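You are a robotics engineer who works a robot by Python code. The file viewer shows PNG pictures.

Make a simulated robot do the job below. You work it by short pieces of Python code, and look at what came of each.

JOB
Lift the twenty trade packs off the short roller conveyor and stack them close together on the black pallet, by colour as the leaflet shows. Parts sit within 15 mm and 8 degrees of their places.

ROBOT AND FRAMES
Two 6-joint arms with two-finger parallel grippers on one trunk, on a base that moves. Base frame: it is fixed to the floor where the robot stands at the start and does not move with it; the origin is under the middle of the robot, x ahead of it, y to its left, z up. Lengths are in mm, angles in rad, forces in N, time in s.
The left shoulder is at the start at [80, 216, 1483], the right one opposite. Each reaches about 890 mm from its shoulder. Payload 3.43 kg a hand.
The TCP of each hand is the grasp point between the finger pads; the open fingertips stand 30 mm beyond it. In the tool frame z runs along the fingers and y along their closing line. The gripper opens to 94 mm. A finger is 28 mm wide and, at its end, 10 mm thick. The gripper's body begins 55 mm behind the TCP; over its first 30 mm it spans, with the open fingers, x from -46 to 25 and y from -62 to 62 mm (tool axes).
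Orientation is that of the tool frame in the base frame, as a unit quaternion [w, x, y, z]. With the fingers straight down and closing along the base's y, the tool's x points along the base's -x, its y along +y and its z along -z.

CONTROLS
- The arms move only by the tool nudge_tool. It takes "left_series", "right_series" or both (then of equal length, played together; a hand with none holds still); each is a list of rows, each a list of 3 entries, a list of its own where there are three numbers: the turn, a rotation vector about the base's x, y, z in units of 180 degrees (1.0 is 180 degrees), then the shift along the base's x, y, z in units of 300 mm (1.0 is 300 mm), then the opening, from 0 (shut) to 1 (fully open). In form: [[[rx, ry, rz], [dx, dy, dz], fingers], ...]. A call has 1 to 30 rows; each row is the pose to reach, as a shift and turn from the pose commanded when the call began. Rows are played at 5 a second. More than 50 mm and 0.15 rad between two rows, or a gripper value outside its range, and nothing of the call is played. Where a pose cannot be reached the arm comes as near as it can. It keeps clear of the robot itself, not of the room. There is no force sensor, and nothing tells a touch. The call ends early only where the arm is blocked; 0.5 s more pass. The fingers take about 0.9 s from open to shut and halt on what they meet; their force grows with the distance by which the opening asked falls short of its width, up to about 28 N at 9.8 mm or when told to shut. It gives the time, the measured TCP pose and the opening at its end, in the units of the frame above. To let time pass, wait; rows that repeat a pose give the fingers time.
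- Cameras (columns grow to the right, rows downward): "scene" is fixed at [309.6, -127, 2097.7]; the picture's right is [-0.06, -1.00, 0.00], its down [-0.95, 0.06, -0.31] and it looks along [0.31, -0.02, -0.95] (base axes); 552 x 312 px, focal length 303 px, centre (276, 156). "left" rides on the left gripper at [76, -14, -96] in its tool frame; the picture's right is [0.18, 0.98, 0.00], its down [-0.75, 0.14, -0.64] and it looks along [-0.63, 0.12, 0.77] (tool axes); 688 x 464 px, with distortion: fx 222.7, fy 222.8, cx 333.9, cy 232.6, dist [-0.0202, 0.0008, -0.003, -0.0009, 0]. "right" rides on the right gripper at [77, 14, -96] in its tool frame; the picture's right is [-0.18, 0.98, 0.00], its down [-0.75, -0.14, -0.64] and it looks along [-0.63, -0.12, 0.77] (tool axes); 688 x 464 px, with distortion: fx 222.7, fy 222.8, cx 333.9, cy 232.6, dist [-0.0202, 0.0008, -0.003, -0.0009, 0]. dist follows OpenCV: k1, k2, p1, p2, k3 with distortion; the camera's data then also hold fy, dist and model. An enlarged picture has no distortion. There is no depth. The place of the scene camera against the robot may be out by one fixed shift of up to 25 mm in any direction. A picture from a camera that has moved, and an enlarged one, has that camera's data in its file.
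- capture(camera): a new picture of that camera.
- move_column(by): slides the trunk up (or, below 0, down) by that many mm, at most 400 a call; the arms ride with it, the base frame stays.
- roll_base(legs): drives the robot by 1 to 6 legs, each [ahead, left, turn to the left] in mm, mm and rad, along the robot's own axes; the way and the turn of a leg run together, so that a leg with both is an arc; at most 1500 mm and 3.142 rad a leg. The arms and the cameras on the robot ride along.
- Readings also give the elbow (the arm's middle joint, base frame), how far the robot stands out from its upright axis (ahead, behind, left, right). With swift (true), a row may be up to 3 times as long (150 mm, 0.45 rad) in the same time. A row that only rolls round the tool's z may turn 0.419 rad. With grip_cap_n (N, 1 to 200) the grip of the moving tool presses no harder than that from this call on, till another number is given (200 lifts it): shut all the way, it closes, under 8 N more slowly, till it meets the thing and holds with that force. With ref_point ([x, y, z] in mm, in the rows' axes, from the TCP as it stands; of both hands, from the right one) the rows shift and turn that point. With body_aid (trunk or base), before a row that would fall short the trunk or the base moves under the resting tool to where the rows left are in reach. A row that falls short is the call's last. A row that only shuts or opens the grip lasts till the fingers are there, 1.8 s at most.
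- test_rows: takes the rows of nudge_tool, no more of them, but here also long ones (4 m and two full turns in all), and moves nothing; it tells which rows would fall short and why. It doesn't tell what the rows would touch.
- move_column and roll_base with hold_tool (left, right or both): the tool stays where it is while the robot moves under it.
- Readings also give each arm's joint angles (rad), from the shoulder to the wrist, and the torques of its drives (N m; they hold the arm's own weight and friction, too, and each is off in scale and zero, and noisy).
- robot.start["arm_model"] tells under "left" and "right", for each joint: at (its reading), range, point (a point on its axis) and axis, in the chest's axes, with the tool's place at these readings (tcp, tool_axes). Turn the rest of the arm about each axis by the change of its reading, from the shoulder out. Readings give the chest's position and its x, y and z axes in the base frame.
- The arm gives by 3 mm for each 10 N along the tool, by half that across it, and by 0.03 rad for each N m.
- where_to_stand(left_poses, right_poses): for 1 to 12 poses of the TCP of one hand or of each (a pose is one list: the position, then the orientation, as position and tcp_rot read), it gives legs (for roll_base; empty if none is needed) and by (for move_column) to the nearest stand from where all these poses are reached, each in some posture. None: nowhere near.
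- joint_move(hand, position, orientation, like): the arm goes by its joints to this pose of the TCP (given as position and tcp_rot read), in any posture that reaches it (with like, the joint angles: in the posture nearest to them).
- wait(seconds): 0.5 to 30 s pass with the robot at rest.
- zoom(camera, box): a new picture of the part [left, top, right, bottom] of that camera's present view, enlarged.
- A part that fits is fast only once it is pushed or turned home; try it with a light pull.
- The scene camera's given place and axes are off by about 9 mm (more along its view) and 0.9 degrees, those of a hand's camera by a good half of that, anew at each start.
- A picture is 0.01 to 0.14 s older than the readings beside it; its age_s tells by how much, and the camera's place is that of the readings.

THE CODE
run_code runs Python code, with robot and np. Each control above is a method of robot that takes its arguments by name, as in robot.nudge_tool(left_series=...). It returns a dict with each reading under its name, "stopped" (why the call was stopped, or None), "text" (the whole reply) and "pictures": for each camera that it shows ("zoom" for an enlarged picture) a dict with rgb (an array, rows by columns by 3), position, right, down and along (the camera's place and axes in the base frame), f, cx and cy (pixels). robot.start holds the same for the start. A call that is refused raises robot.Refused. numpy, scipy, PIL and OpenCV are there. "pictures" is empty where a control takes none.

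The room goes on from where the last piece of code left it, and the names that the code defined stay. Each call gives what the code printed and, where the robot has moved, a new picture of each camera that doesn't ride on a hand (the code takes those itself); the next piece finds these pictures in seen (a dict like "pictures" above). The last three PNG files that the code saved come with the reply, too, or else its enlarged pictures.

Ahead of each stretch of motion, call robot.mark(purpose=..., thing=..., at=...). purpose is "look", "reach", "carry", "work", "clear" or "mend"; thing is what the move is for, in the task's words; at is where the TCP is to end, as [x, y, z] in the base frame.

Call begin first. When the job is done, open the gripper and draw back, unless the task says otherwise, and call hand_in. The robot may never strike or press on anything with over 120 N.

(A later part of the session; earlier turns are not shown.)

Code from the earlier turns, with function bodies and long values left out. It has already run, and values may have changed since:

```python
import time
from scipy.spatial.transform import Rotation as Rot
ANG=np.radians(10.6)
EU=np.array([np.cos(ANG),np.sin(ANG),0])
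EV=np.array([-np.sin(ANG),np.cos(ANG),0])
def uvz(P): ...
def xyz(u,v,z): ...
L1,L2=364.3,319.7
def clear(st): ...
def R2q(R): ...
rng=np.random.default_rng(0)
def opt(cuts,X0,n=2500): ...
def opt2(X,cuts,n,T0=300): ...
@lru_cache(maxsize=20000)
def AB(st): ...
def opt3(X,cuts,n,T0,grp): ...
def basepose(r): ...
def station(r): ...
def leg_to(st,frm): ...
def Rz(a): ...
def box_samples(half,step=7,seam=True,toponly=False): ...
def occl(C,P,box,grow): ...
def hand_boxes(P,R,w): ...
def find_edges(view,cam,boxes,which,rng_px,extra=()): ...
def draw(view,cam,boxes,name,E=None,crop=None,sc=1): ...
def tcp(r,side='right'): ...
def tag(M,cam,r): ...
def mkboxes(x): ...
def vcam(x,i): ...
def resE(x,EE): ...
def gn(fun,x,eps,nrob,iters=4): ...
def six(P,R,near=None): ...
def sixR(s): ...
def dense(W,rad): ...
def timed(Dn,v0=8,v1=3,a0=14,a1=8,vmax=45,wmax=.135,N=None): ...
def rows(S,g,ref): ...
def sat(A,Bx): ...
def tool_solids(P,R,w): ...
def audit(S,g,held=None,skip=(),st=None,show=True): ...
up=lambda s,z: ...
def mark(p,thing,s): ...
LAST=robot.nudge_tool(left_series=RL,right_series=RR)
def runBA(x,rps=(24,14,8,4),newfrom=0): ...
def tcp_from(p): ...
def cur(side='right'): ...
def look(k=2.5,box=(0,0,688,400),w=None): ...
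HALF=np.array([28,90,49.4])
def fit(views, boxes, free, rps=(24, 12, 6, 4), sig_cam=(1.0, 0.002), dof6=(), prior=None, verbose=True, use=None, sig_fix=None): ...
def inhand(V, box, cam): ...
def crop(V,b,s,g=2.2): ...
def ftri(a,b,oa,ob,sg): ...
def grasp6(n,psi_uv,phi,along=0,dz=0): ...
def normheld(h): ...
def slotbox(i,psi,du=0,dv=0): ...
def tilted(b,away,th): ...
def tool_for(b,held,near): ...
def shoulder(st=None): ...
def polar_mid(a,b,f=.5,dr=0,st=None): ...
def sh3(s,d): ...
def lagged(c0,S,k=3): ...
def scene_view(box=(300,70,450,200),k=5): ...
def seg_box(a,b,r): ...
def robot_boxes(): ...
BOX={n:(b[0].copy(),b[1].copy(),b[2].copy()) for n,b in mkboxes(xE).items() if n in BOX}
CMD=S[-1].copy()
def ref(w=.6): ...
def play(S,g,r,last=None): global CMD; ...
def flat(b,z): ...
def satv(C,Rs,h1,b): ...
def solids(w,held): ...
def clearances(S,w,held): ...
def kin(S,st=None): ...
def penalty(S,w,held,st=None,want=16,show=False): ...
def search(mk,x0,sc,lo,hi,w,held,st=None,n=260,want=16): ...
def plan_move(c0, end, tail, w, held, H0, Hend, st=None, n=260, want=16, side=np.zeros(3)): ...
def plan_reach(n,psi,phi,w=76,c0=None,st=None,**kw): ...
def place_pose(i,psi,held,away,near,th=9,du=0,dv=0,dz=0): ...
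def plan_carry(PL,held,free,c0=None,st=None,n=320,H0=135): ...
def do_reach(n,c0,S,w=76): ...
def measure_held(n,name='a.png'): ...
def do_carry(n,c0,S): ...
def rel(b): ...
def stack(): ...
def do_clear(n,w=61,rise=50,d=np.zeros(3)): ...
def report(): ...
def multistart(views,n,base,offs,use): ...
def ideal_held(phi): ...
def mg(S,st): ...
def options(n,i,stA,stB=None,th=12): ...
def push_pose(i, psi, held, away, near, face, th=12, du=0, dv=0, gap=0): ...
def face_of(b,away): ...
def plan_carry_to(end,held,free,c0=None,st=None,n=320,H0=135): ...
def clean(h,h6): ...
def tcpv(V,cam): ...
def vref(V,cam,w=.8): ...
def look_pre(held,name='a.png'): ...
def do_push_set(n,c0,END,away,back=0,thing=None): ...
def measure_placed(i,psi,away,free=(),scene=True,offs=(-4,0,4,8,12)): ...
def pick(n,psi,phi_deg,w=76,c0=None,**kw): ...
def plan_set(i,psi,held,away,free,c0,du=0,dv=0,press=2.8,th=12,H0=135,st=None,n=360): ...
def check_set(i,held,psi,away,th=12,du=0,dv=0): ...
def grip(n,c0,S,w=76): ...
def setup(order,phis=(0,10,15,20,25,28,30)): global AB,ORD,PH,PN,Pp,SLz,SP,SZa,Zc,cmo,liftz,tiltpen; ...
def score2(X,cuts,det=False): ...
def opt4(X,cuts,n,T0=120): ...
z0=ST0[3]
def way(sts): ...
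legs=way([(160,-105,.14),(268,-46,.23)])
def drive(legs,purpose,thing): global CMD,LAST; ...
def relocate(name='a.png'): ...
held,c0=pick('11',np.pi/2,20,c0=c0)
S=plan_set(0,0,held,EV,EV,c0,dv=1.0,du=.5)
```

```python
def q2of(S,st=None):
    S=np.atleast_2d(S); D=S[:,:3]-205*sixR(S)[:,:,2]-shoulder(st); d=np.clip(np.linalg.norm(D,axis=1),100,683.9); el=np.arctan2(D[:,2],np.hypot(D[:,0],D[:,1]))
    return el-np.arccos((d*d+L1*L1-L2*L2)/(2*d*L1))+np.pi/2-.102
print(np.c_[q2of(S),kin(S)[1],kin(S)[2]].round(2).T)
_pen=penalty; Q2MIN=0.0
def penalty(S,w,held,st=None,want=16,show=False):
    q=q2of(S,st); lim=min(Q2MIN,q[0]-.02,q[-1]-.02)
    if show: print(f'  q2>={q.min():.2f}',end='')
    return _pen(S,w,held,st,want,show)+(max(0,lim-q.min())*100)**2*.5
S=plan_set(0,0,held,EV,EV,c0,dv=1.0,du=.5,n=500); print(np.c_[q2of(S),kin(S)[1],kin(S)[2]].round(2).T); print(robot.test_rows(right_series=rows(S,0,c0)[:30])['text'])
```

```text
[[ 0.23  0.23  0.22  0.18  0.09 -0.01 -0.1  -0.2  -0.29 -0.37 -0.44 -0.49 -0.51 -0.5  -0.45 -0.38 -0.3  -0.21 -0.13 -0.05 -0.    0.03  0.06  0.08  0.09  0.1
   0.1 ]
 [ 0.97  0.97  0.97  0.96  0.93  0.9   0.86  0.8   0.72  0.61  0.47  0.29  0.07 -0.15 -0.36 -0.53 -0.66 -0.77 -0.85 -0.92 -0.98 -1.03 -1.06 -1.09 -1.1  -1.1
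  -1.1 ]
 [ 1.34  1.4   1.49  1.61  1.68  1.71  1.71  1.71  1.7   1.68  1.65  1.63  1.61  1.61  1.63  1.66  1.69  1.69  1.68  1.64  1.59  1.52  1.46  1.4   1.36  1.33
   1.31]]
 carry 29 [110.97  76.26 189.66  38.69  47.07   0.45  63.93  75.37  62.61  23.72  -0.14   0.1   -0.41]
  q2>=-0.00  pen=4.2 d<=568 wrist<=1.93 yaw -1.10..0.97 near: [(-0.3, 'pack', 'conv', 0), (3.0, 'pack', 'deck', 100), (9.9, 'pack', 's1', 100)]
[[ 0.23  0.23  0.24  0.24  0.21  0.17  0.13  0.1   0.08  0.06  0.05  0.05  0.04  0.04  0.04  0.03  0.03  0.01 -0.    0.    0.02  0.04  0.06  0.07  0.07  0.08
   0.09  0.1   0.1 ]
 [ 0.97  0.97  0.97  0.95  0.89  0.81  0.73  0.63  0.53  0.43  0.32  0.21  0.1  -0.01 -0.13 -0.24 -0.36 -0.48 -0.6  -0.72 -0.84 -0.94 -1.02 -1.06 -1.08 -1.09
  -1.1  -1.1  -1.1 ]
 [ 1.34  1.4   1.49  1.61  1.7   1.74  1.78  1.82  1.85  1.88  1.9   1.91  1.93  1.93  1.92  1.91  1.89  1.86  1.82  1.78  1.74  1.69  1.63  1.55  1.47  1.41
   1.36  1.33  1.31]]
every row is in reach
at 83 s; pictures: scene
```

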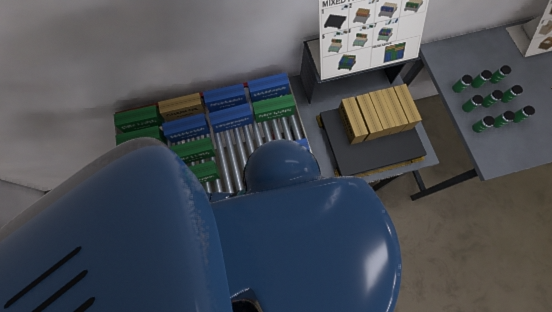

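```python
Q2MIN=-0.1
do_carry('11',c0,S); pr,off=check_set(0,held,0,EV,dv=1.0)
if pr>1.0 and abs(off[:2]).max()<5:
    do_clear('11',60.5,rise=52); vs,cams=measure_placed(0,0,EV,['s1'],offs=(-6,-2,2,6,10))
```

```text
t=88.9 stopped=None w=54.7 err uvz=[-1.1 -0.7  3.8] ang=[ 0.14 -0.25  0.04] reading-cam=[ 0.9  1.5 -2.1] chest z=1482.2 q=[1.105, 0.098, 0.0, 1.604, 0.141, -1.319, -0.922]
  cam shift [-0.2 -1.2 -2. ] [-0.5 -1.7 -0.8]
  in hand: along 5.6 top 10.2 pitch 19.63 roll 0.13
  off aim [-0.7 -1.8 -1.1] [-0.16 -0.01  0.21] pressed by 1.7 {'h': (65, 0.89), 's5': (28, 0.96), 's4': (36, 1.0), 's3': (58, 0.74), 's2': (76, 0.59), 's1': (70, 0.8)}
  clearances when open {('pack', 's1'): 6.7, ('pack', 'deck'): -1.1} torques [1.51, 9.6, -0.09, 6.6, -0.09, 0.11, 0.01]
 t=90.9 stopped=None w=60.7 err uvz=[-1.8 -2.1 -0.9] ang=[ 0.14  0.02 -0.02] reading-cam=[0.3 2.8 0.3] chest z=1482.1 q=[1.107, 0.11, 0.0, 1.745, 0.14, -1.473, -0.901]
  cam shift [0.4 0.1 0.1] [ 0.5  0.2 -0.7]
  cam shift [-0.2 -0.2 -0.6] [ 0.6 -0.   0.4]
   {'P': (89, 0.98), 's0': (99, 0.97), 's1': (128, 0.89)}
  s5: du +0.1 dv +0.6 yaw -0.1;  s4: du +0.2 dv +0.5 yaw -0.1;  s3: du +1.2 dv -4.2 yaw -0.2;  s2: du -1.5 dv -6.9 yaw +0.0;  s1: du -0.5 dv -1.5 yaw -0.1;  s0: du -0.2 dv -4.0 yaw +0.1;
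at 91 s; pictures: scene, c.png, a.png, b.png
```

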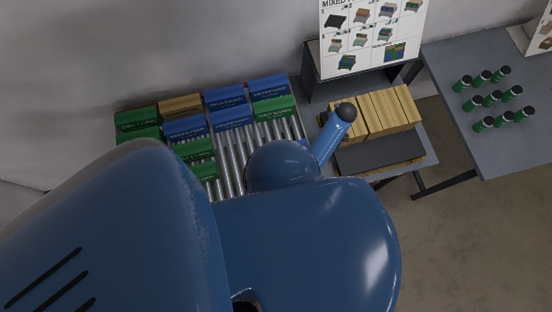

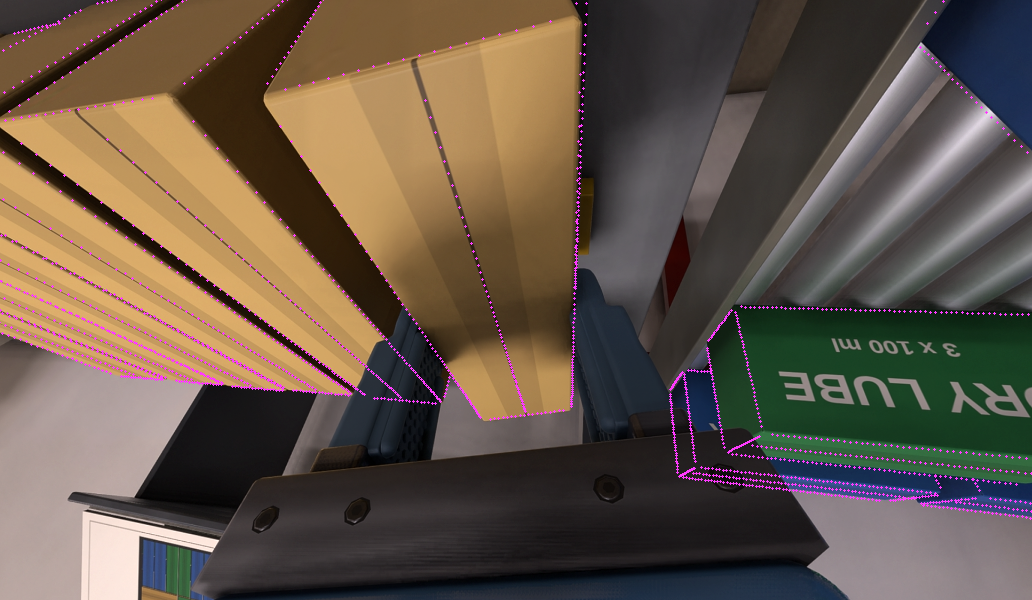

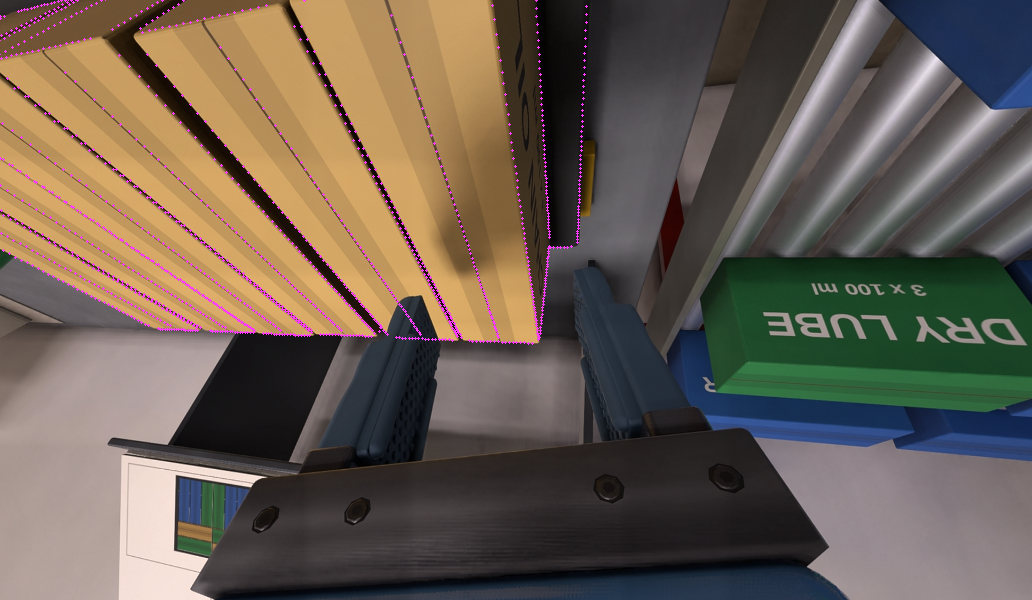

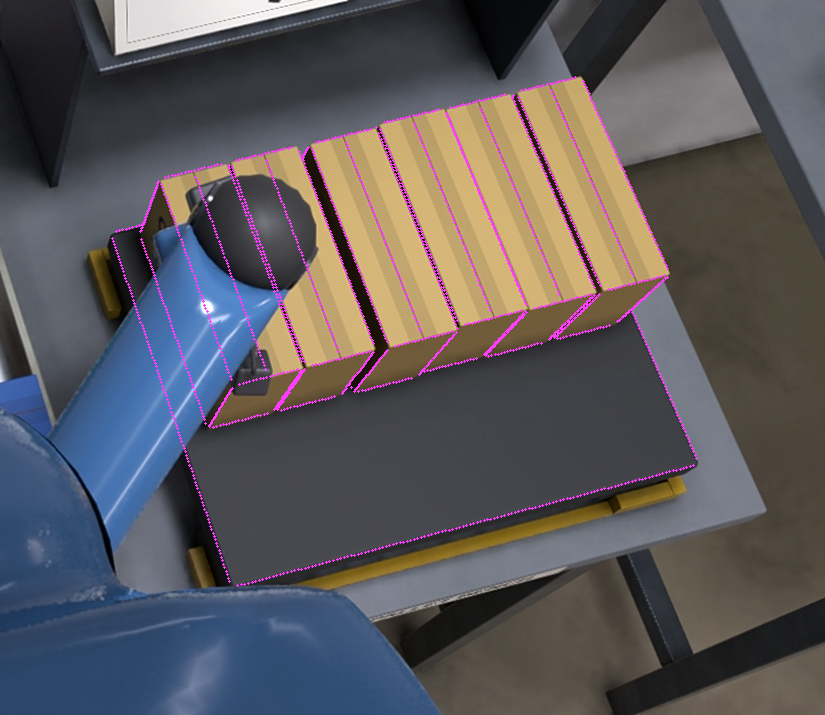

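```python
c0v=vref(vs[0],cams[0])
def dry(n,psi,phi,i,psi2,away,free,w=76,c0=None,th=12,**kw):
    c0,S=plan_reach(n,psi,np.radians(phi),w=w,c0=c0,dz=.5); print('  ',robot.test_rows(right_series=rows(S,w,c0))['text'])
    b=BOX.pop(n)
    try:
        S2=plan_set(i,psi2,ideal_held(np.radians(phi)),away,free,S[-1],th=th,**kw)
        A=np.r_[S[2::3],S[-1:],S2[1::2],S2[-1:]]; print('  ',len(A),robot.test_rows(right_series=rows(A[-30:],w,c0))['text'])
    finally: BOX[n]=b
    return c0,S
c0,S=dry('42',-np.pi/2,20,7,-np.pi/2,-EU,-EU,w=67,c0=c0v); print(q2of(S[-1]))
```

```text
reach 42 17 [ 61.34   3.16 -10.59  86.95  40.43   1.   130.24  51.04  93.94   6.12   0.01  -0.11  -0.13]
  q2>=-0.25  pen=11.7 d<=495 wrist<=1.85 yaw -1.11..-0.36 near: [(1.5, 'finB', '41', 100), (5.1, 'finA', '42', 99), (5.1, 'finB', '42', 99), (5.2, 'tipB', '42', 93), (5.3, 'tipA', '42', 96), (6.7, 'tipB', '41', 100)]
   every row is in reach
 carry 21 [ 98.59  68.4   35.8  118.26  35.84   0.65 117.42  83.7   36.63  12.83   0.04   0.04   0.03]
  q2>=-0.25  pen=0.0 d<=652 wrist<=1.86 yaw -1.57..-0.36 near: [(-0.1, 'pack', 'conv', 0), (2.9, 'pack', 'deck', 100), (5.5, 'pack', 's2', 100), (7.1, 'pack', 's4', 100), (7.1, 'pack', 's5', 100), (7.5, 'finB', '41', 0), (8.1, 'pack', 's3', 100), (8.7, 'pack', 'stop', 5)]
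   17 every row is in reach
[-0.252]
at 91 s; pictures: scene
```

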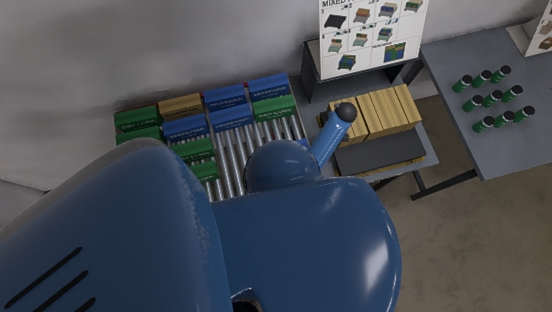

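```python
held,c0=grip('42',c0,S,w=67)
S=plan_set(7,-np.pi/2,held,-EU,-EU,c0,du=-1.5,dv=1.5,press=3.0)
do_carry('42',c0,S); pr,off=check_set(7,held,-np.pi/2,-EU,du=-1.5)
```

```text
t=95.7 stopped=None w=54.6 err uvz=[-3.5  1.9  1. ] ang=[ 0.07 -0.4  -0.09] reading-cam=[ 2.8  0.6 -2.1] chest z=1482.1 q=[0.358, -0.246, 0.0, 1.937, -0.347, -1.649, 1.422]
  cam shift [ 2.3 -1.5 -0.1] [-0.9 -1.5 -1.8]
  3dof: lateral 0.4 along 6.5 top below tcp 10.2 pitch 19.88 yaw 0.28 roll -0.27
  6dof: lateral 2.5 along 6.6 top below tcp 10.2 pitch 21.22 yaw -0.68 roll -2.94
  moved [-0.8 -0.1  0. ] (59, 0.66) (47, 0.91)
  seen - aim [-0.7  0.3  0.6]
 carry 21 [ 87.33 104.3   21.12 136.75  15.86   0.59 131.84 221.93 107.32   0.     0.01   0.09  -0.02]
  q2>=-0.25  pen=0.0 d<=648 wrist<=1.83 yaw -1.56..-0.36 near: [(-1.1, 'pack', 'conv', 0), (2.8, 'pack', 'deck', 100), (6.7, 'finB', '41', 0), (7.0, 'pack', 's2', 100), (8.6, 'pack', 's4', 100), (8.6, 'pack', 's5', 100), (9.4, 'pack', 'stop', 5), (9.6, 'pack', 's3', 100)]
 t=100.3 stopped=None w=54.6 err uvz=[-3.3 -0.2  4.8] ang=[-0.32 -0.05 -0.19] reading-cam=[ 4.2  1.3 -0.8] chest z=1483.2 q=[1.541, 0.611, 0.0, 0.838, 0.11, -1.052, 0.269]
  cam shift [ 3.1 -2.5 -2. ] [-0.6 -0.4  0.2]
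  in hand: along 7.2 top 12.1 pitch 20.66 roll -1.52
  off aim [-0.2 -1.  -0.3] [ 0.21  0.04 -0.25] pressed by 2.8 {'P': (21, 1.0), 'h': (66, 0.97), 's5': (75, 0.68), 's4': (83, 0.67), 's3': (35, 0.8)}
  clearances when open {('pack', 's5'): 8.3, ('pack', 's4'): 8.1, ('pack', 's3'): 8.9, ('pack', 's2'): 6.0, ('pack', 'deck'): -0.6} torques [-0.07, 18.11, -0.17, 5.75, 0.04, 0.09, 0.06]
at 100 s; pictures: scene, c.png
```

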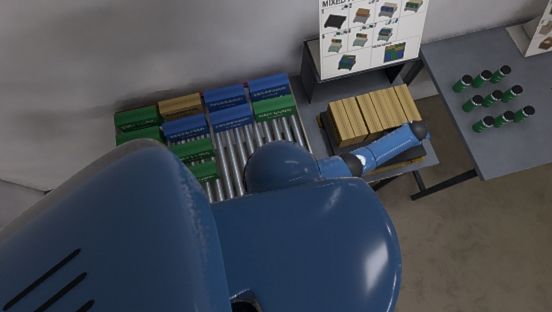

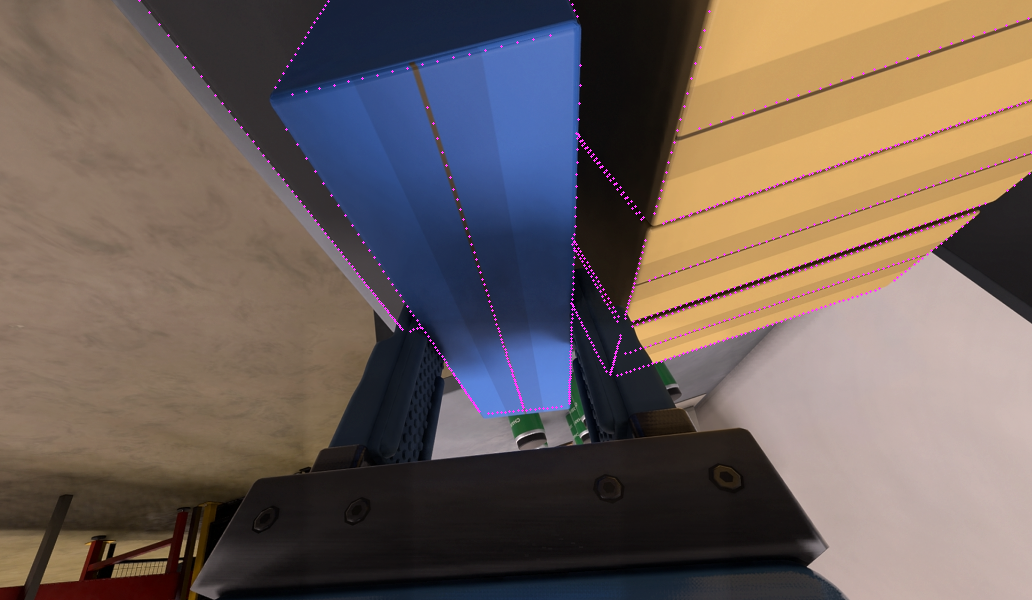

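```python
def clean(h,h6):
    f=lambda hh:np.array([hh[0]@hh[1][:,1],-hh[0]@hh[1][:,2]-HALF[2],np.arcsin(hh[1][2,1])])
    a,b=f(h),f(h6); al=b[0] if abs(a[0]-b[0])<2 else (a[0]+b[0])/2; top=a[1]+np.clip(.5*(b[1]-a[1]),-.5,.7); phi=a[2]-.001
    R=sixR(np.r_[0,0,0,np.pi/2,0,phi]); return R.T@np.array([0,al,-HALF[2]-top]),R.T
do_clear('42',60.5,rise=52); vs,cams=measure_placed(7,-np.pi/2,-EU,offs=(-6,-2,2,6,10))
c0v=vref(vs[0],cams[0])
c0,S=dry('34',np.pi/2,15,6,-np.pi/2,-EU,-EU+EV*.8,c0=c0v)
```

```text
t=102.3 stopped=None w=60.9 err uvz=[-1.7  0.2  0.6] ang=[-0.25 -0.21  0.15] reading-cam=[ 3.5  0.9 -1. ] chest z=1482.0 q=[1.539, 0.572, 0.0, 1.058, 0.096, -1.229, 0.29]
  cam shift [ 1.9 -1.7 -1.3] [0.2 0.4 0.7]
  cam shift [ 0.1 -0.4 -0.5] [ 0.2  0.3 -0.4]
   {'P': (89, 0.98), 's7': (46, 1.0)}
  s5: du +0.1 dv +0.6 yaw -0.1;  s4: du +0.2 dv +0.5 yaw -0.1;  s3: du +1.2 dv -4.2 yaw -0.2;  s2: du -1.5 dv -6.9 yaw +0.0;  s1: du -0.5 dv -1.5 yaw -0.1;  s0: du -0.2 dv -4.0 yaw +0.1;  s7: du +2.6 dv +0.4 yaw -0.2;
 reach 34 29 [ 45.61  43.79 -95.39  12.86  29.68   1.   106.38  50.07  45.01  22.27   0.04  -0.06  -0.06]
  q2>=-0.06  pen=0.0 d<=626 wrist<=1.90 yaw -1.54..-0.17 near: [(9.6, 'finA', '34', 99), (9.6, 'finB', '34', 99), (9.8, 'tipA', '34', 97), (9.8, 'tipB', '34', 97)]
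   right hand would fall short: row 26, 27, 28, 29 (row 26: joint 6 at its end (1 is at the shoulder); short by 9.0 mm and 1.902 rad; another posture of the arm reaches the last pose; with body_aid the robot looks for a place from which the rows are in reach)
 carry 34 [119.13  84.41 115.   -10.36  12.29   0.21  58.49 101.48  85.39  26.86   0.04  -0.02  -0.12]
  q2>=0.02  pen=8.5 d<=599 wrist<=1.93 yaw -1.47..-0.17 near: [(-0.1, 'pack', 'conv', 0), (2.8, 'pack', 'deck', 100), (5.1, 'pack', 's7', 100), (5.5, 'pack', 's2', 100), (6.5, 'pack', 's1', 100), (6.7, 'pack', 's0', 100), (6.8, 'pack', '44', 13), (9.5, 'pack', 's3', 100)]
   28 right hand would fall short: row 9, 10, 11, 12, 13 (row 9: joint 6 at its end (1 is at the shoulder); short by 24.0 mm and 1.902 rad; another posture of the arm reaches the last pose; with body_aid the robot looks for a place from which the rows are in reach)
at 102 s; pictures: scene, a.png, b.png
```

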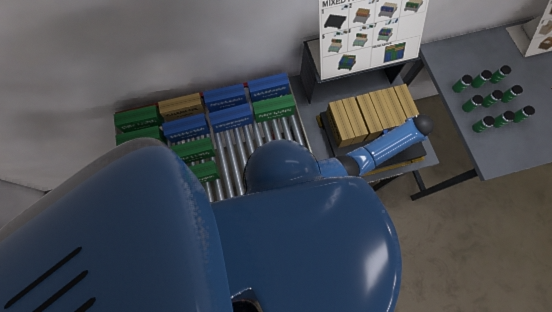

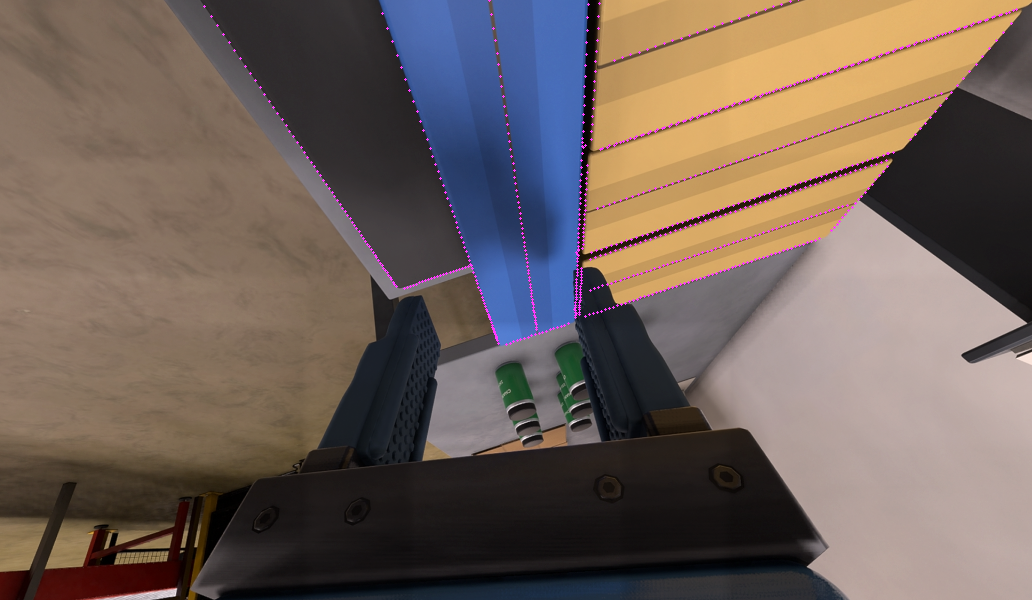

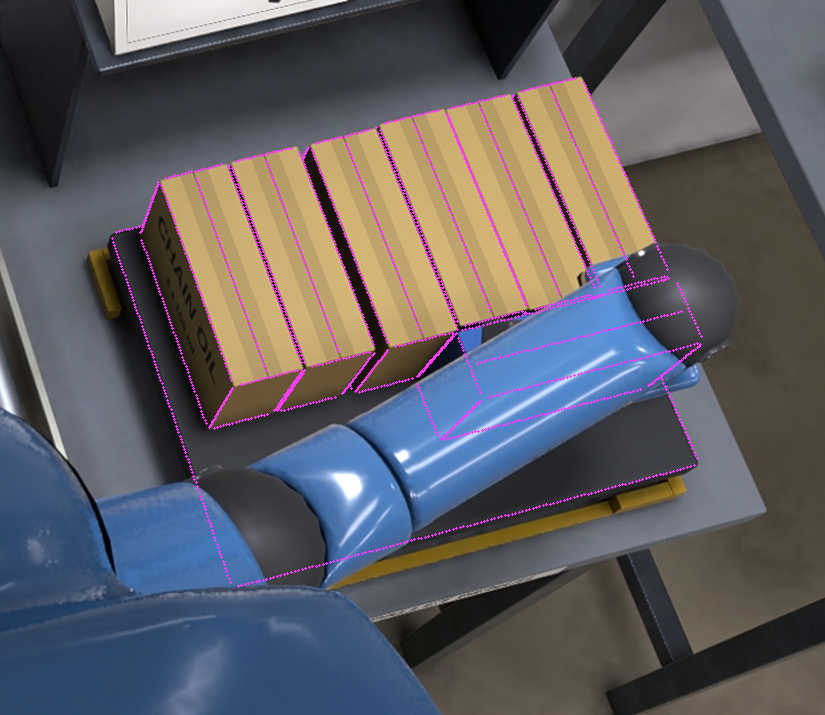

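```python
def rows(S,g,ref):
    g=np.broadcast_to(g,(len(S),)); R0_=sixR(ref); out=[]; prev=np.zeros(3)
    for s,gg in zip(S,g):
        rv=Rot.from_matrix(sixR(s)@R0_.T).as_rotvec(); a=np.linalg.norm(rv)
        if a>1e-6:
            alt=rv*(1-2*np.pi/a)
            if np.linalg.norm(alt-prev)<np.linalg.norm(rv-prev): rv=alt
        prev=rv; out.append([(rv/np.pi).tolist(),((s[:3]-ref[:3])/300).tolist(),float(np.clip(gg/94,0,1))])
    return out
st=station(LAST)
def opt_dir(n,psi,st,phis=(0,5,10,15,20,25)):
    print(n,int(np.degrees(psi)),[(p,[int(x[0]) if j==0 else round(float(x[0]),2) for j,x in enumerate((kin(g[None],st)[0],kin(up(g,115)[None],st)[2],q2of(up(g,60),st)))]) for p in phis for g in [grasp6(n,psi,np.radians(p))]])
for n in ('34','24','12','23','22','41','44'): opt_dir(n,-np.pi/2,st)
c0,S=dry('34',-np.pi/2,5,6,-np.pi/2,-EU,-EU+EV*.8,c0=c0v)
```

```text
34 -90 [(0, [602, 1.94, 0.39]), (5, [604, 1.95, 0.4]), (10, [608, 1.96, 0.41]), (15, [614, 1.97, 0.42]), (20, [620, 1.97, 0.44]), (25, [628, 1.98, 0.45])]
24 -90 [(0, [662, 1.79, 0.63]), (5, [670, 1.81, 0.67]), (10, [680, 1.83, 0.71]), (15, [690, 1.83, 0.77]), (20, [701, 1.84, 0.84]), (25, [713, 1.83, 0.99])]
12 -90 [(0, [657, 1.81, 0.6]), (5, [671, 1.84, 0.67]), (10, [687, 1.87, 0.75]), (15, [703, 1.87, 0.86]), (20, [719, 1.85, 1.01]), (25, [737, 1.72, 1.01])]
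23 -90 [(0, [584, 1.97, 0.32]), (5, [593, 2.01, 0.36]), (10, [604, 2.05, 0.39]), (15, [616, 2.07, 0.43]), (20, [629, 2.1, 0.47]), (25, [642, 2.12, 0.51])]
22 -90 [(0, [525, 2.06, 0.11]), (5, [535, 2.11, 0.15]), (10, [547, 2.16, 0.19]), (15, [560, 2.2, 0.23]), (20, [575, 2.24, 0.27]), (25, [590, 2.28, 0.31])]
41 -90 [(0, [410, 2.06, -0.38]), (5, [406, 2.02, -0.41]), (10, [403, 1.98, -0.43]), (15, [403, 1.95, -0.45]), (20, [405, 1.93, -0.46]), (25, [409, 1.92, -0.47])]
44 -90 [(0, [603, 1.94, 0.39]), (5, [599, 1.93, 0.38]), (10, [598, 1.92, 0.37]), (15, [598, 1.91, 0.36]), (20, [600, 1.89, 0.36]), (25, [603, 1.88, 0.36])]
 reach 34 22 [  2.    31.45  -7.53  -0.99  46.51   1.    15.    42.58  98.57 177.92  -0.12   0.05   0.37]
  q2>=0.08  pen=0.0 d<=626 wrist<=1.87 yaw -1.54..-0.01 near: [(9.6, 'finA', '34', 99), (9.6, 'finB', '34', 99), (9.8, 'tipA', '34', 97), (9.8, 'tipB', '34', 97)]
   every row is in reach
 carry 24 [112.52  82.56 119.8   28.79  18.25   0.11  73.63  34.07  79.14  11.29   0.11   0.2    0.07]
  q2>=0.04  pen=25.0 d<=604 wrist<=1.93 yaw -1.49..-0.01 near: [(-0.1, 'pack', 'conv', 0), (2.8, 'pack', 'deck', 100), (3.6, 'pack', '44', 13), (5.1, 'pack', 's7', 100), (5.5, 'pack', 's2', 100), (6.5, 'pack', 's1', 100), (6.7, 'pack', 's0', 100), (9.5, 'pack', 's3', 100)]
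   21 every row is in reach
at 102 s; pictures: scene
```

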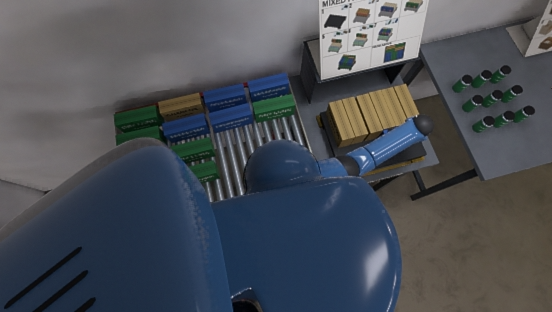

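```python
WM=1.965
def _pen(S,w,held,st=None,want=16,show=False):
    s=np.r_[0,np.cumsum(np.linalg.norm(np.diff(S[:,:3],axis=0),axis=1))]; p=0; low=[]
    for k,v in clearances(S,w,held).items():
        f=lambda c,d:(c-.3+np.maximum(0,d-12)*.2) if c<7 else c*.92+np.maximum(0,d-125)*.3
        req=np.minimum(want,np.minimum(f(v[0],s),f(v[-1],s[-1]-s))); e=np.maximum(0,req-v); p+=e.max()**2*1.5+e.mean()
        if v.min()<12: low.append((round(float(v.min()),1),k[0],k[1],int(100*s[v.argmin()]/s[-1])))
    d,y,wp,q4=kin(S,st); dm=max(668,d[0]+1,d[-1]+1); wm=max(WM,wp[0]+.005,wp[-1]+.005)
    p+=max(0,d.max()-dm)**2*.5+(max(0,wp.max()-wm)*200)**2*.5+(max(0,abs(y).max()-1.82)*200)**2
    if show: print(f'  pen={p:.1f} d<={d.max():.0f} wrist<={wp.max():.2f} yaw {y.min():.2f}..{y.max():.2f} near:',sorted(low)[:8])
    return p
c0,S=dry('34',-np.pi/2,5,6,-np.pi/2,-EU,-EU+EV*.8,c0=c0v,n=600)
```

```text
Traceback (most recent call last):
  File "code64", line 13, in <module>
    c0,S=dry('34',-np.pi/2,5,6,-np.pi/2,-EU,-EU+EV*.8,c0=c0v,n=600)
         ~~~^^^^^^^^^^^^^^^^^^^^^^^^^^^^^^^^^^^^^^^^^^^^^^^^^^^^^^^
TypeError: dry() got multiple values for argument 'n'
at 102 s; pictures: none, as the robot has not moved
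```

```python
plan_set.__defaults__=(0,0,3.0,12,135,None,650)
c0,S=dry('34',-np.pi/2,5,6,-np.pi/2,-EU,-EU+EV*.8,c0=c0v)
```

```text
reach 34 22 [ 2.   40.42 -0.94 12.15 57.97  1.   15.   82.34 34.61 65.61 -0.01 -0.06  0.05]
  q2>=0.11  pen=0.0 d<=626 wrist<=1.96 yaw -1.54..-0.01 near: [(9.6, 'finA', '34', 99), (9.6, 'finB', '34', 99), (9.8, 'tipA', '34', 96), (9.8, 'tipB', '34', 97)]
   every row is in reach
 carry 24 [117.12  81.34  97.04 135.35  25.06   0.07 164.74 149.8   92.65  30.43  -0.01   0.13   0.11]
  q2>=-0.08  pen=90.1 d<=604 wrist<=1.96 yaw -1.51..-0.01 near: [(-0.1, 'pack', 'conv', 0), (2.5, 'pack', 'deck', 100), (4.5, 'pack', '44', 13), (5.1, 'pack', 's7', 100), (5.4, 'pack', 's2', 100), (6.4, 'pack', 's1', 100), (6.7, 'pack', 's0', 100), (9.4, 'pack', 's3', 100)]
   21 every row is in reach
at 102 s; pictures: scene
```

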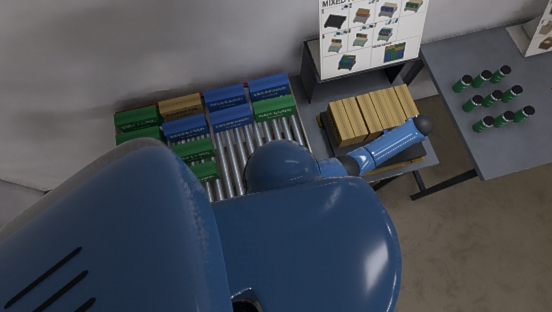

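```python
def search(mk,x0,sc,lo,hi,w,held,st=None,n=260,want=16):
    def f(x):
        Dn=mk(x); U=Dn[::4]; U=np.r_[U,Dn[-1:]]; R=Rot.from_matrix(sixR(U)); dP=np.diff(U[:,:3],axis=0); ln=np.linalg.norm(dP,axis=1)+1e-9
        dl=np.maximum(ln,(R[1:]*R[:-1].inv()).magnitude()*333); T=dP/ln[:,None]; bend=(np.linalg.norm(np.diff(T,axis=0),axis=1)**2/np.maximum((ln[1:]+ln[:-1])/2,3))[:-1].sum()
        return dl.sum()/45+bend*25+abs(np.diff(U[:,4:],axis=0)).sum()*3+penalty(U,w,held,st,want)
    # small CMA-like search
    sc=np.array(sc,float); m=np.array(x0,float); D=len(m); C=np.eye(D); sg=1.0; lam=20; mu=7; wt=np.log(mu+.5)-np.log(np.arange(1,mu+1)); wt/=wt.sum(); best=(f(m),m.copy())
    for g in range(max(8,n//lam)):
        Z=rng.multivariate_normal(np.zeros(D),C,lam); X=np.clip(m+sg*Z*sc,lo,hi); F=np.array([f(x) for x in X]); o=np.argsort(F)[:mu]
        if F[o[0]]<best[0]: best=(F[o[0]],X[o[0]].copy())
        Y=(X[o]-m)/sc/sg; m=wt@X[o]; C=.85*C+.15*(Y.T*wt)@Y; sg*=.975
    return best[1]
def plan_move(c0,end,tail,w,held,H0,Hend,st=None,n=260,want=16,side=np.zeros(3)):
    def mk(x):
        a=up(c0,x[0]); a[:3]+=xyz(x[13],x[14],0); a[4]+=x[15]; a[5]+=x[16]; a[3]+=x[17]
        b=sh3(up(tail[0],x[1]),side*x[9]); m=(a+b)/2; m[:3]+=xyz(x[2],x[3],x[4]); m[5]+=x[10]; m[4]+=x[11]; m[3]+=x[12]
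        if held is None: return dense([c0,a,m,b]+tail+[end],[(x[5]*x[0],x[6]),400,(x[7],x[8])]+[12]*len(tail))
        return dense([c0,up(c0,16),a,m,b]+tail+[end],[(8,20),(x[5]*x[0],x[6]),400,(x[7],x[8])]+[12]*len(tail))
    k=0. if held is None else 1.
    x=search(mk,[H0,Hend,0,0,15,.3,80,100,40,0,0,0,0,0,0,0,0,0],[15,20,45,45,20,.15,30,30,20,25,.06,.06,.12,20*k+1e-3,8*k+1e-3,.05*k+1e-5,.03*k+1e-5,.03*k+1e-5],
      [2+40*k,3,-250,-250,-60,.05,15,15,5,0,-.25,-.25,-.6,-150,-150,-.25,-.2,-.4],[190,170,250,250,90,1,250,250,170,200,.25,.25,.6,150,150,.25,.2,.4],w,held,st,n,want)
    return mk(x),x
plan_set.__defaults__=(0,0,3.0,12,135,None,900)
t=time.time(); c0,S=dry('34',-np.pi/2,5,6,-np.pi/2,-EU,-EU+EV*.8,c0=c0v); print(time.time()-t)
```

```text
reach 34 23 [48.74 42.15 -7.66 50.7  66.63  1.   75.86 62.8  57.18 23.51  0.02  0.1  -0.05 -0.   -0.   -0.    0.    0.  ]
  q2>=0.04  pen=0.0 d<=626 wrist<=1.95 yaw -1.54..-0.01 near: [(9.6, 'finA', '34', 99), (9.6, 'finB', '34', 99), (9.8, 'tipA', '34', 97), (9.8, 'tipB', '34', 97)]
   every row is in reach
 carry 23 [120.07  89.41  68.32  84.19   7.72   0.32  37.61 212.69  62.6   24.35   0.01   0.07  -0.25 -23.65   0.51   0.09  -0.01  -0.09]
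  q2>=-0.08  pen=62.6 d<=604 wrist<=1.96 yaw -1.50..-0.01 near: [(-0.1, 'pack', 'conv', 0), (2.8, 'pack', 'deck', 100), (5.1, 'pack', 's7', 100), (5.5, 'pack', 's2', 100), (5.8, 'pack', '44', 14), (6.5, 'pack', 's1', 100), (6.7, 'pack', 's0', 100), (9.5, 'pack', 's3', 100)]
   20 every row is in reach
19.799269914627075
at 102 s; pictures: scene
```

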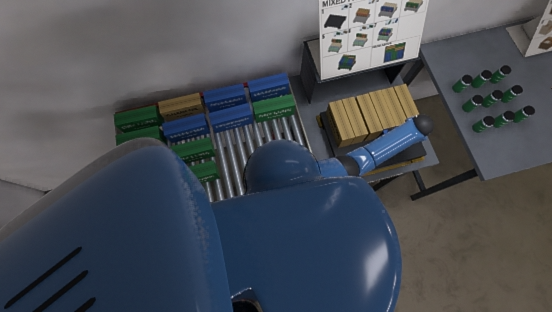

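```python
def timed(Dn,v0=8,v1=3,a0=14,a1=8,vmax=46,wmax=.14,N=None,alat=17,retT=False):
    R=Rot.from_matrix(sixR(Dn)); dP=np.diff(Dn[:,:3],axis=0); ln=np.linalg.norm(dP,axis=1); dl=np.maximum(ln,(R[1:]*R[:-1].inv()).magnitude()*vmax/wmax)+1e-6
    s=np.cumsum(dl)-dl/2; S=dl.sum(); v=np.minimum(vmax,np.minimum(np.sqrt(v0**2+2*a0*s),np.sqrt(v1**2+2*a1*(S-s))))
    sc=np.r_[0,np.cumsum(dl)]; at=lambda q:np.stack([np.interp(q,sc,Dn[:,k]) for k in range(3)],1); h=14
    kap=np.linalg.norm(at(s+h)+at(s-h)-2*at(s),axis=1)/h**2*((s>h)&(s<S-h)); vc=np.sqrt(alat/np.maximum(kap,1e-6))
    v=np.minimum(v,np.sqrt((vc[None]**2+2*12*abs(s[:,None]-s[None])).min(1)))
    T=np.r_[0,np.cumsum(dl/v)]; N=N or max(1,int(np.ceil(T[-1]))); tt=np.linspace(0,T[-1],N+1)[1:]
    out=np.stack([np.interp(tt,T,Dn[:,k]) for k in range(6)],1)
    return (out,T[-1]) if retT else out
def search(mk,x0,sc,lo,hi,w,held,st=None,n=260,want=16):
    kw=dict(v0=8,a0=14,v1=3,a1=8) if held is None else dict(v0=3,a0=11,v1=2,a1=5.5)
    def f(x):
        Dn=mk(x); Dn=np.r_[Dn[:-1:2],Dn[-1:]]; S,T=timed(Dn,retT=True,**kw); U=lagged(Dn[0],S)
        acc=(np.diff(np.r_[Dn[:1],S][:,:3],2,axis=0)**2).sum()/500
        return T+acc+np.linalg.norm(np.diff(Dn[:,:3],axis=0),axis=1).sum()/100+abs(np.diff(U[:,4:],axis=0)).sum()*3+penalty(np.r_[U,Dn[-1:]],w,held,st,want)
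    sc=np.array(sc,float); m=np.array(x0,float); D=len(m); C=np.eye(D); sg=1.0; lam=20; mu=7; wt=np.log(mu+.5)-np.log(np.arange(1,mu+1)); wt/=wt.sum(); best=(f(m),m.copy())
    for g in range(max(8,n//lam)):
        Z=rng.multivariate_normal(np.zeros(D),C,lam); X=np.clip(m+sg*Z*sc,lo,hi); F=np.array([f(x) for x in X]); o=np.argsort(F)[:mu]
        if F[o[0]]<best[0]: best=(F[o[0]],X[o[0]].copy())
        Y=(X[o]-m)/sc/sg; m=wt@X[o]; C=.88*C+.12*(Y.T*wt)@Y; sg*=.99
    return best[1]
t=time.time(); c0,S=dry('34',-np.pi/2,5,6,-np.pi/2,-EU,-EU+EV*.8,c0=c0v); print(time.time()-t)
```

```text
reach 34 22 [ 2.    3.   32.22  2.44 19.69  0.55 71.44 44.69 20.55 50.73 -0.04 -0.08  0.24 -0.    0.   -0.    0.   -0.  ]
  q2>=0.14  pen=0.1 d<=626 wrist<=1.80 yaw -1.54..-0.01 near: [(8.8, 'tipA', '34', 95), (9.6, 'finA', '34', 99), (9.6, 'finB', '34', 99), (9.8, 'tipB', '34', 98)]
   every row is in reach
 carry 25 [138.78  72.99 -13.18 -45.9   20.69   0.19  74.79 123.73  90.99  24.69   0.06   0.     0.24 -56.81  -2.45   0.21  -0.01  -0.01]
  q2>=-0.10  pen=3.4 d<=604 wrist<=1.95 yaw -1.51..0.01 near: [(-0.1, 'pack', 'conv', 0), (2.6, 'pack', 'deck', 100), (5.1, 'pack', 's7', 100), (5.4, 'pack', 's2', 100), (6.4, 'pack', 's1', 100), (6.7, 'pack', 's0', 100), (9.4, 'pack', 's3', 100)]
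   21 every row is in reach
23.413538455963135
at 102 s; pictures: scene
```

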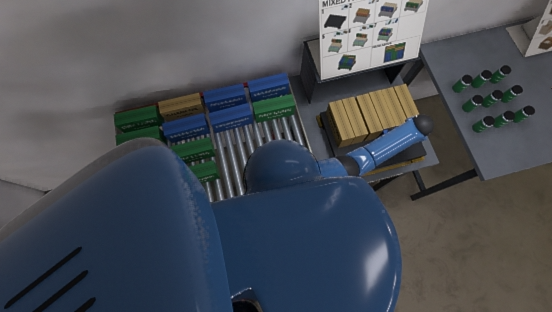

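```python
def plan_reach(n,psi,phi,w=76,c0=None,st=None,**kw):
    c0=ref() if c0 is None else c0; G=grasp6(n,psi,phi,**kw)
    Dn,x=plan_move(c0,G,[up(G,36)],w,None,15,25,st,n=500,want=26); S=timed(Dn,v0=8,a0=14,v1=3,a1=8)
    print(' reach',n,len(S)); penalty(lagged(c0,S),w,None,st,show=True); return c0,S
held,c0=pick('34',-np.pi/2,5,c0=c0v)
S=plan_set(6,-np.pi/2,held,-EU,-EU+EV*.8,c0,du=-1.5,dv=2.5)
```

```text
reach 34 22
  q2>=0.04  pen=0.0 d<=626 wrist<=1.80 yaw -1.54..-0.01 near: [(9.3, 'tipA', '34', 95), (9.6, 'finA', '34', 99), (9.6, 'finB', '34', 99), (9.8, 'tipB', '34', 98)]
 t=108.2 stopped=None w=54.5 err uvz=[-0.7  3.1  0.4] ang=[-0.03  0.23  0.01] reading-cam=[ 2.2  0.  -0. ] chest z=1482.0 q=[0.01, 0.4, 0.0, 1.187, -0.086, -1.6, 1.766]
  cam shift [ 0.5 -1.3  0.5] [ 0.6 -0.3 -1.4]
  3dof: lateral -0.1 along 3.2 top below tcp 6.9 pitch 5.05 yaw 0.19 roll 0.29
  6dof: lateral 1.6 along 2.9 top below tcp 7.8 pitch 4.77 yaw 0.13 roll -1.90
  moved [ 0.1 -0.   0. ] (30, 0.9) (37, 1.0)
  seen - aim [-0.1  1.3  0.8]
 carry 25 [140.54  77.51  70.73  88.78   7.7    0.24  98.1   62.4   42.89  15.41  -0.     0.05  -0.36 -57.38  -2.76   0.2   -0.03  -0.11]
  q2>=-0.10  pen=0.0 d<=604 wrist<=1.95 yaw -1.50..0.01 near: [(-0.8, 'pack', 'conv', 0), (2.5, 'pack', 'deck', 100), (6.9, 'pack', 's2', 100), (7.6, 'pack', 's7', 100), (7.9, 'pack', 's1', 100), (8.2, 'pack', 's0', 100), (11.9, 'pack', 's3', 100)]
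at 108 s; pictures: scene, c.png
```

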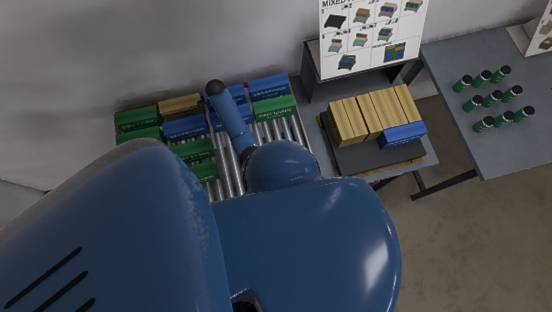

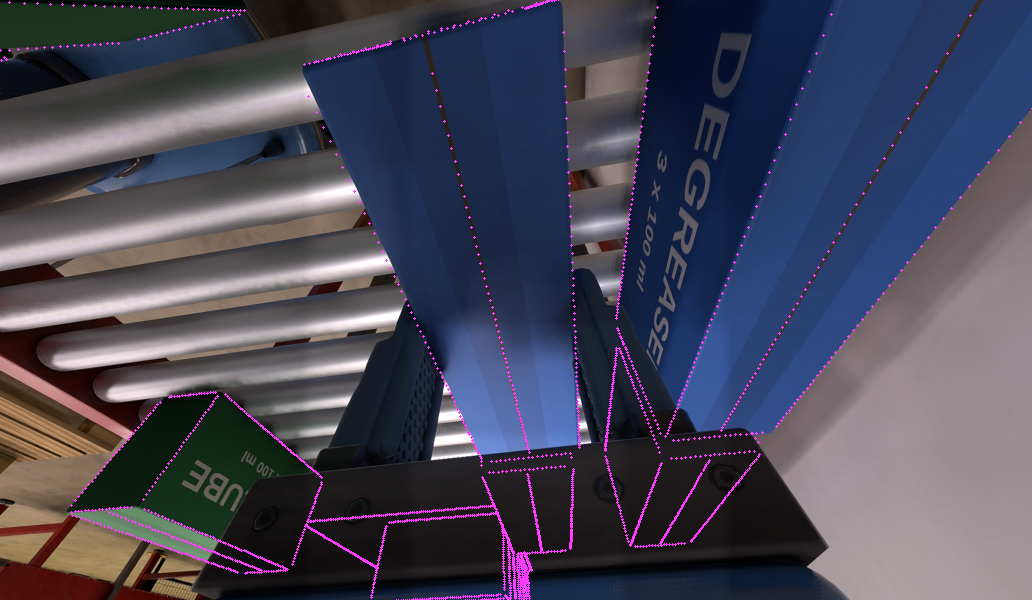

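```python
def finish(n,i,psi,held,away,c0,S,du=0,dv=0,free=(),scene=True,th=12):
    do_carry(n,c0,S); pr,off=check_set(i,held,psi,away,th=th,du=du,dv=dv)
    if not(pr>0.9 and abs(off[:2]).max()<5): print('NOT RELEASED'); return None
    do_clear(n,60.5,rise=52); vs,cams=measure_placed(i,psi,away if away is not None else EU,free,scene=scene,offs=(-6,-2,2,6,10))
    return vref(vs[0],cams[0])
c0v=finish('34',6,-np.pi/2,held,-EU,c0,S,du=-1.5,dv=2.5,free=['s7'])
```

```text
t=113.5 stopped=None w=54.5 err uvz=[-2.5 -0.1  3.4] ang=[ 0.11 -0.01 -0.02] reading-cam=[ 3.1  0.6 -2.1] chest z=1483.0 q=[1.468, 0.192, 0.0, 1.513, 0.168, -1.555, 0.354]
  cam shift [ 3.1 -2.  -1.6] [-0.2  1.3  0.8]
  in hand: along 0.9 top 8.2 pitch 4.95 roll -2.04
  off aim [ 0.3 -2.1 -1.3] [0.05 0.09 0.1 ] pressed by 1.7 {'P': (23, 0.83), 'h': (39, 1.0), 's3': (2, 1.0), 's2': (46, 0.52), 's1': (85, 0.89), 's0': (53, 0.96)}
  clearances when open {('pack', 's2'): 5.8, ('pack', 's1'): 6.9, ('pack', 's0'): 7.3, ('pack', 's7'): 4.9, ('pack', 'deck'): -1.3} torques [0.8, 10.53, 0.2, 6.41, 0.37, -0.06, 0.03]
 t=115.5 stopped=None w=60.5 err uvz=[-1.2  2.  -1.6] ang=[-0.01 -0.11 -0.12] reading-cam=[1.8 1.1 0.3] chest z=1481.6 q=[1.466, 0.199, 0.0, 1.656, 0.169, -1.703, 0.38]
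  cam shift [ 1.6 -2.  -0.3] [ 0.   0.1 -0.4]
  cam shift [ 0.2 -0.5 -0.6] [ 0.1  0.3 -0.8]
   {'P': (96, 0.98), 's6': (43, 1.0), 's7': (59, 1.0)}
  s5: du +0.1 dv +0.6 yaw -0.1;  s4: du +0.2 dv +0.5 yaw -0.1;  s3: du +1.2 dv -4.2 yaw -0.2;  s2: du -1.5 dv -6.9 yaw +0.0;  s1: du -0.5 dv -1.5 yaw -0.1;  s0: du -0.2 dv -4.0 yaw +0.1;  s7: du +2.6 dv -0.0 yaw -0.0;  s6: du +0.4 dv +0.6 yaw +0.1;
at 115 s; pictures: scene, c.png, a.png, b.png
```

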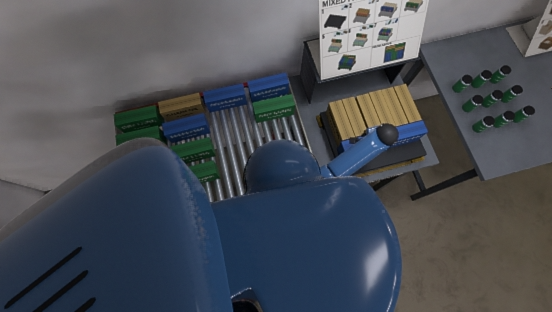

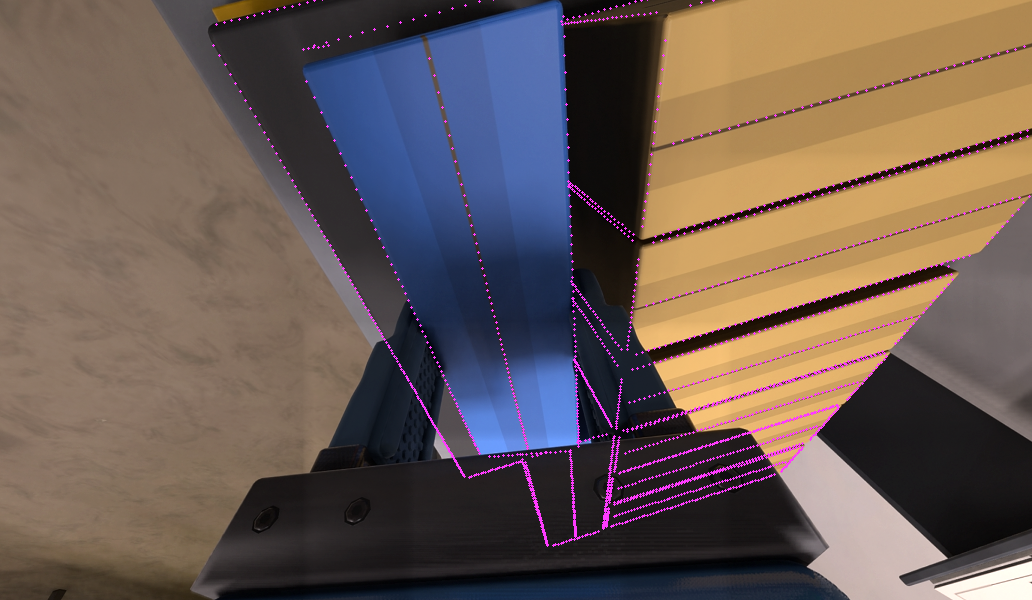

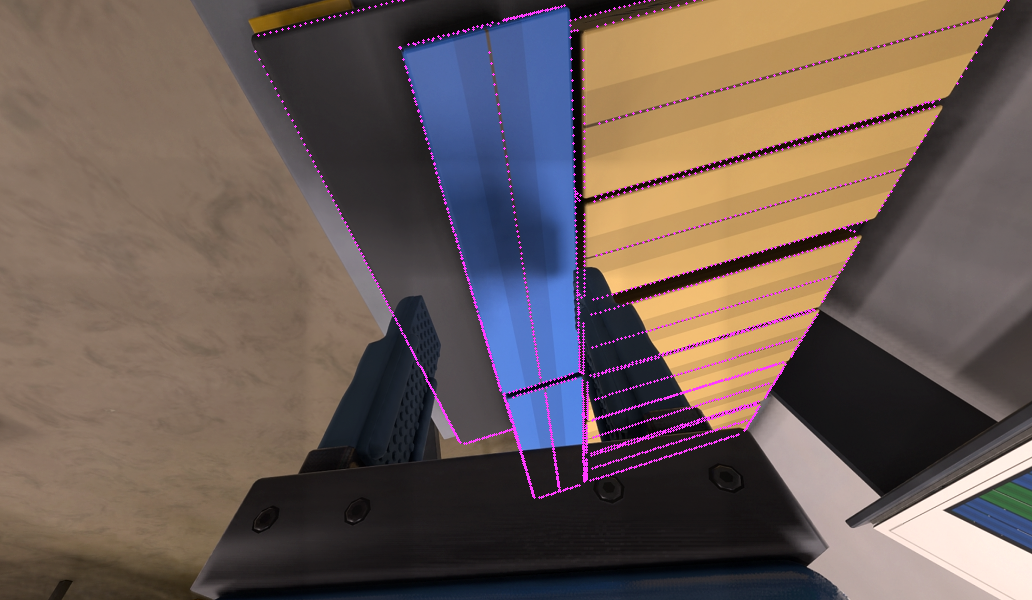

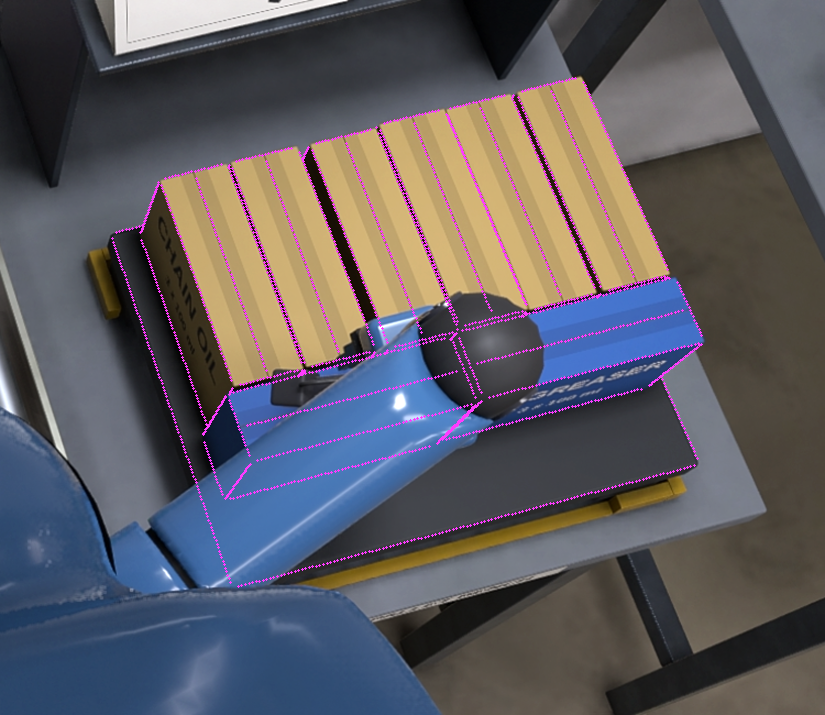

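```python
st=station(LAST); sh=shoulder(); c0=c0v
def pose_at(yaw,q2,z=1130):
    el=q2+.102-np.pi/2; E=np.array([L1*np.cos(el),L1*np.sin(el)]); dz=z-sh[2]-E[1]; r=E[0]+np.sqrt(L2**2-dz**2); az=yaw+st[2]+ANG
    s=np.r_[0,0,0,az,0,.35]; s[:3]=np.r_[sh[:2]+r*np.array([np.cos(az),np.sin(az)]),z]+205*sixR(s)[:,2]; return s
for yaw in (-1.75,-1.5,-1.2,-.9,-.7,-.5,-.3):
    qs=np.arange(.3,-.61,-.05); A=np.array([pose_at(yaw,q) for q in qs]); r=robot.test_rows(right_series=rows(A,70,c0))['text']
    import re; m=re.search(r'\(row (\d+): ([^;]*)',r); print(yaw,'ok' if not m else (round(qs[int(m.group(1))-1],2),m.group(2)))
```

```text
-1.75 (np.float64(-0.25), "the arm would meet the robot's body")
-1.5 (np.float64(-0.3), "the arm would meet the robot's body")
-1.2 (np.float64(-0.25), "the arm would meet the robot's body")
-0.9 (np.float64(-0.25), "the arm would meet the robot's body")
-0.7 (np.float64(-0.3), "the arm would meet the robot's body")
-0.5 (np.float64(-0.35), "the arm would meet the robot's body")
-0.3 (np.float64(-0.6), "the arm would meet the robot's body")
at 115 s; pictures: scene
```

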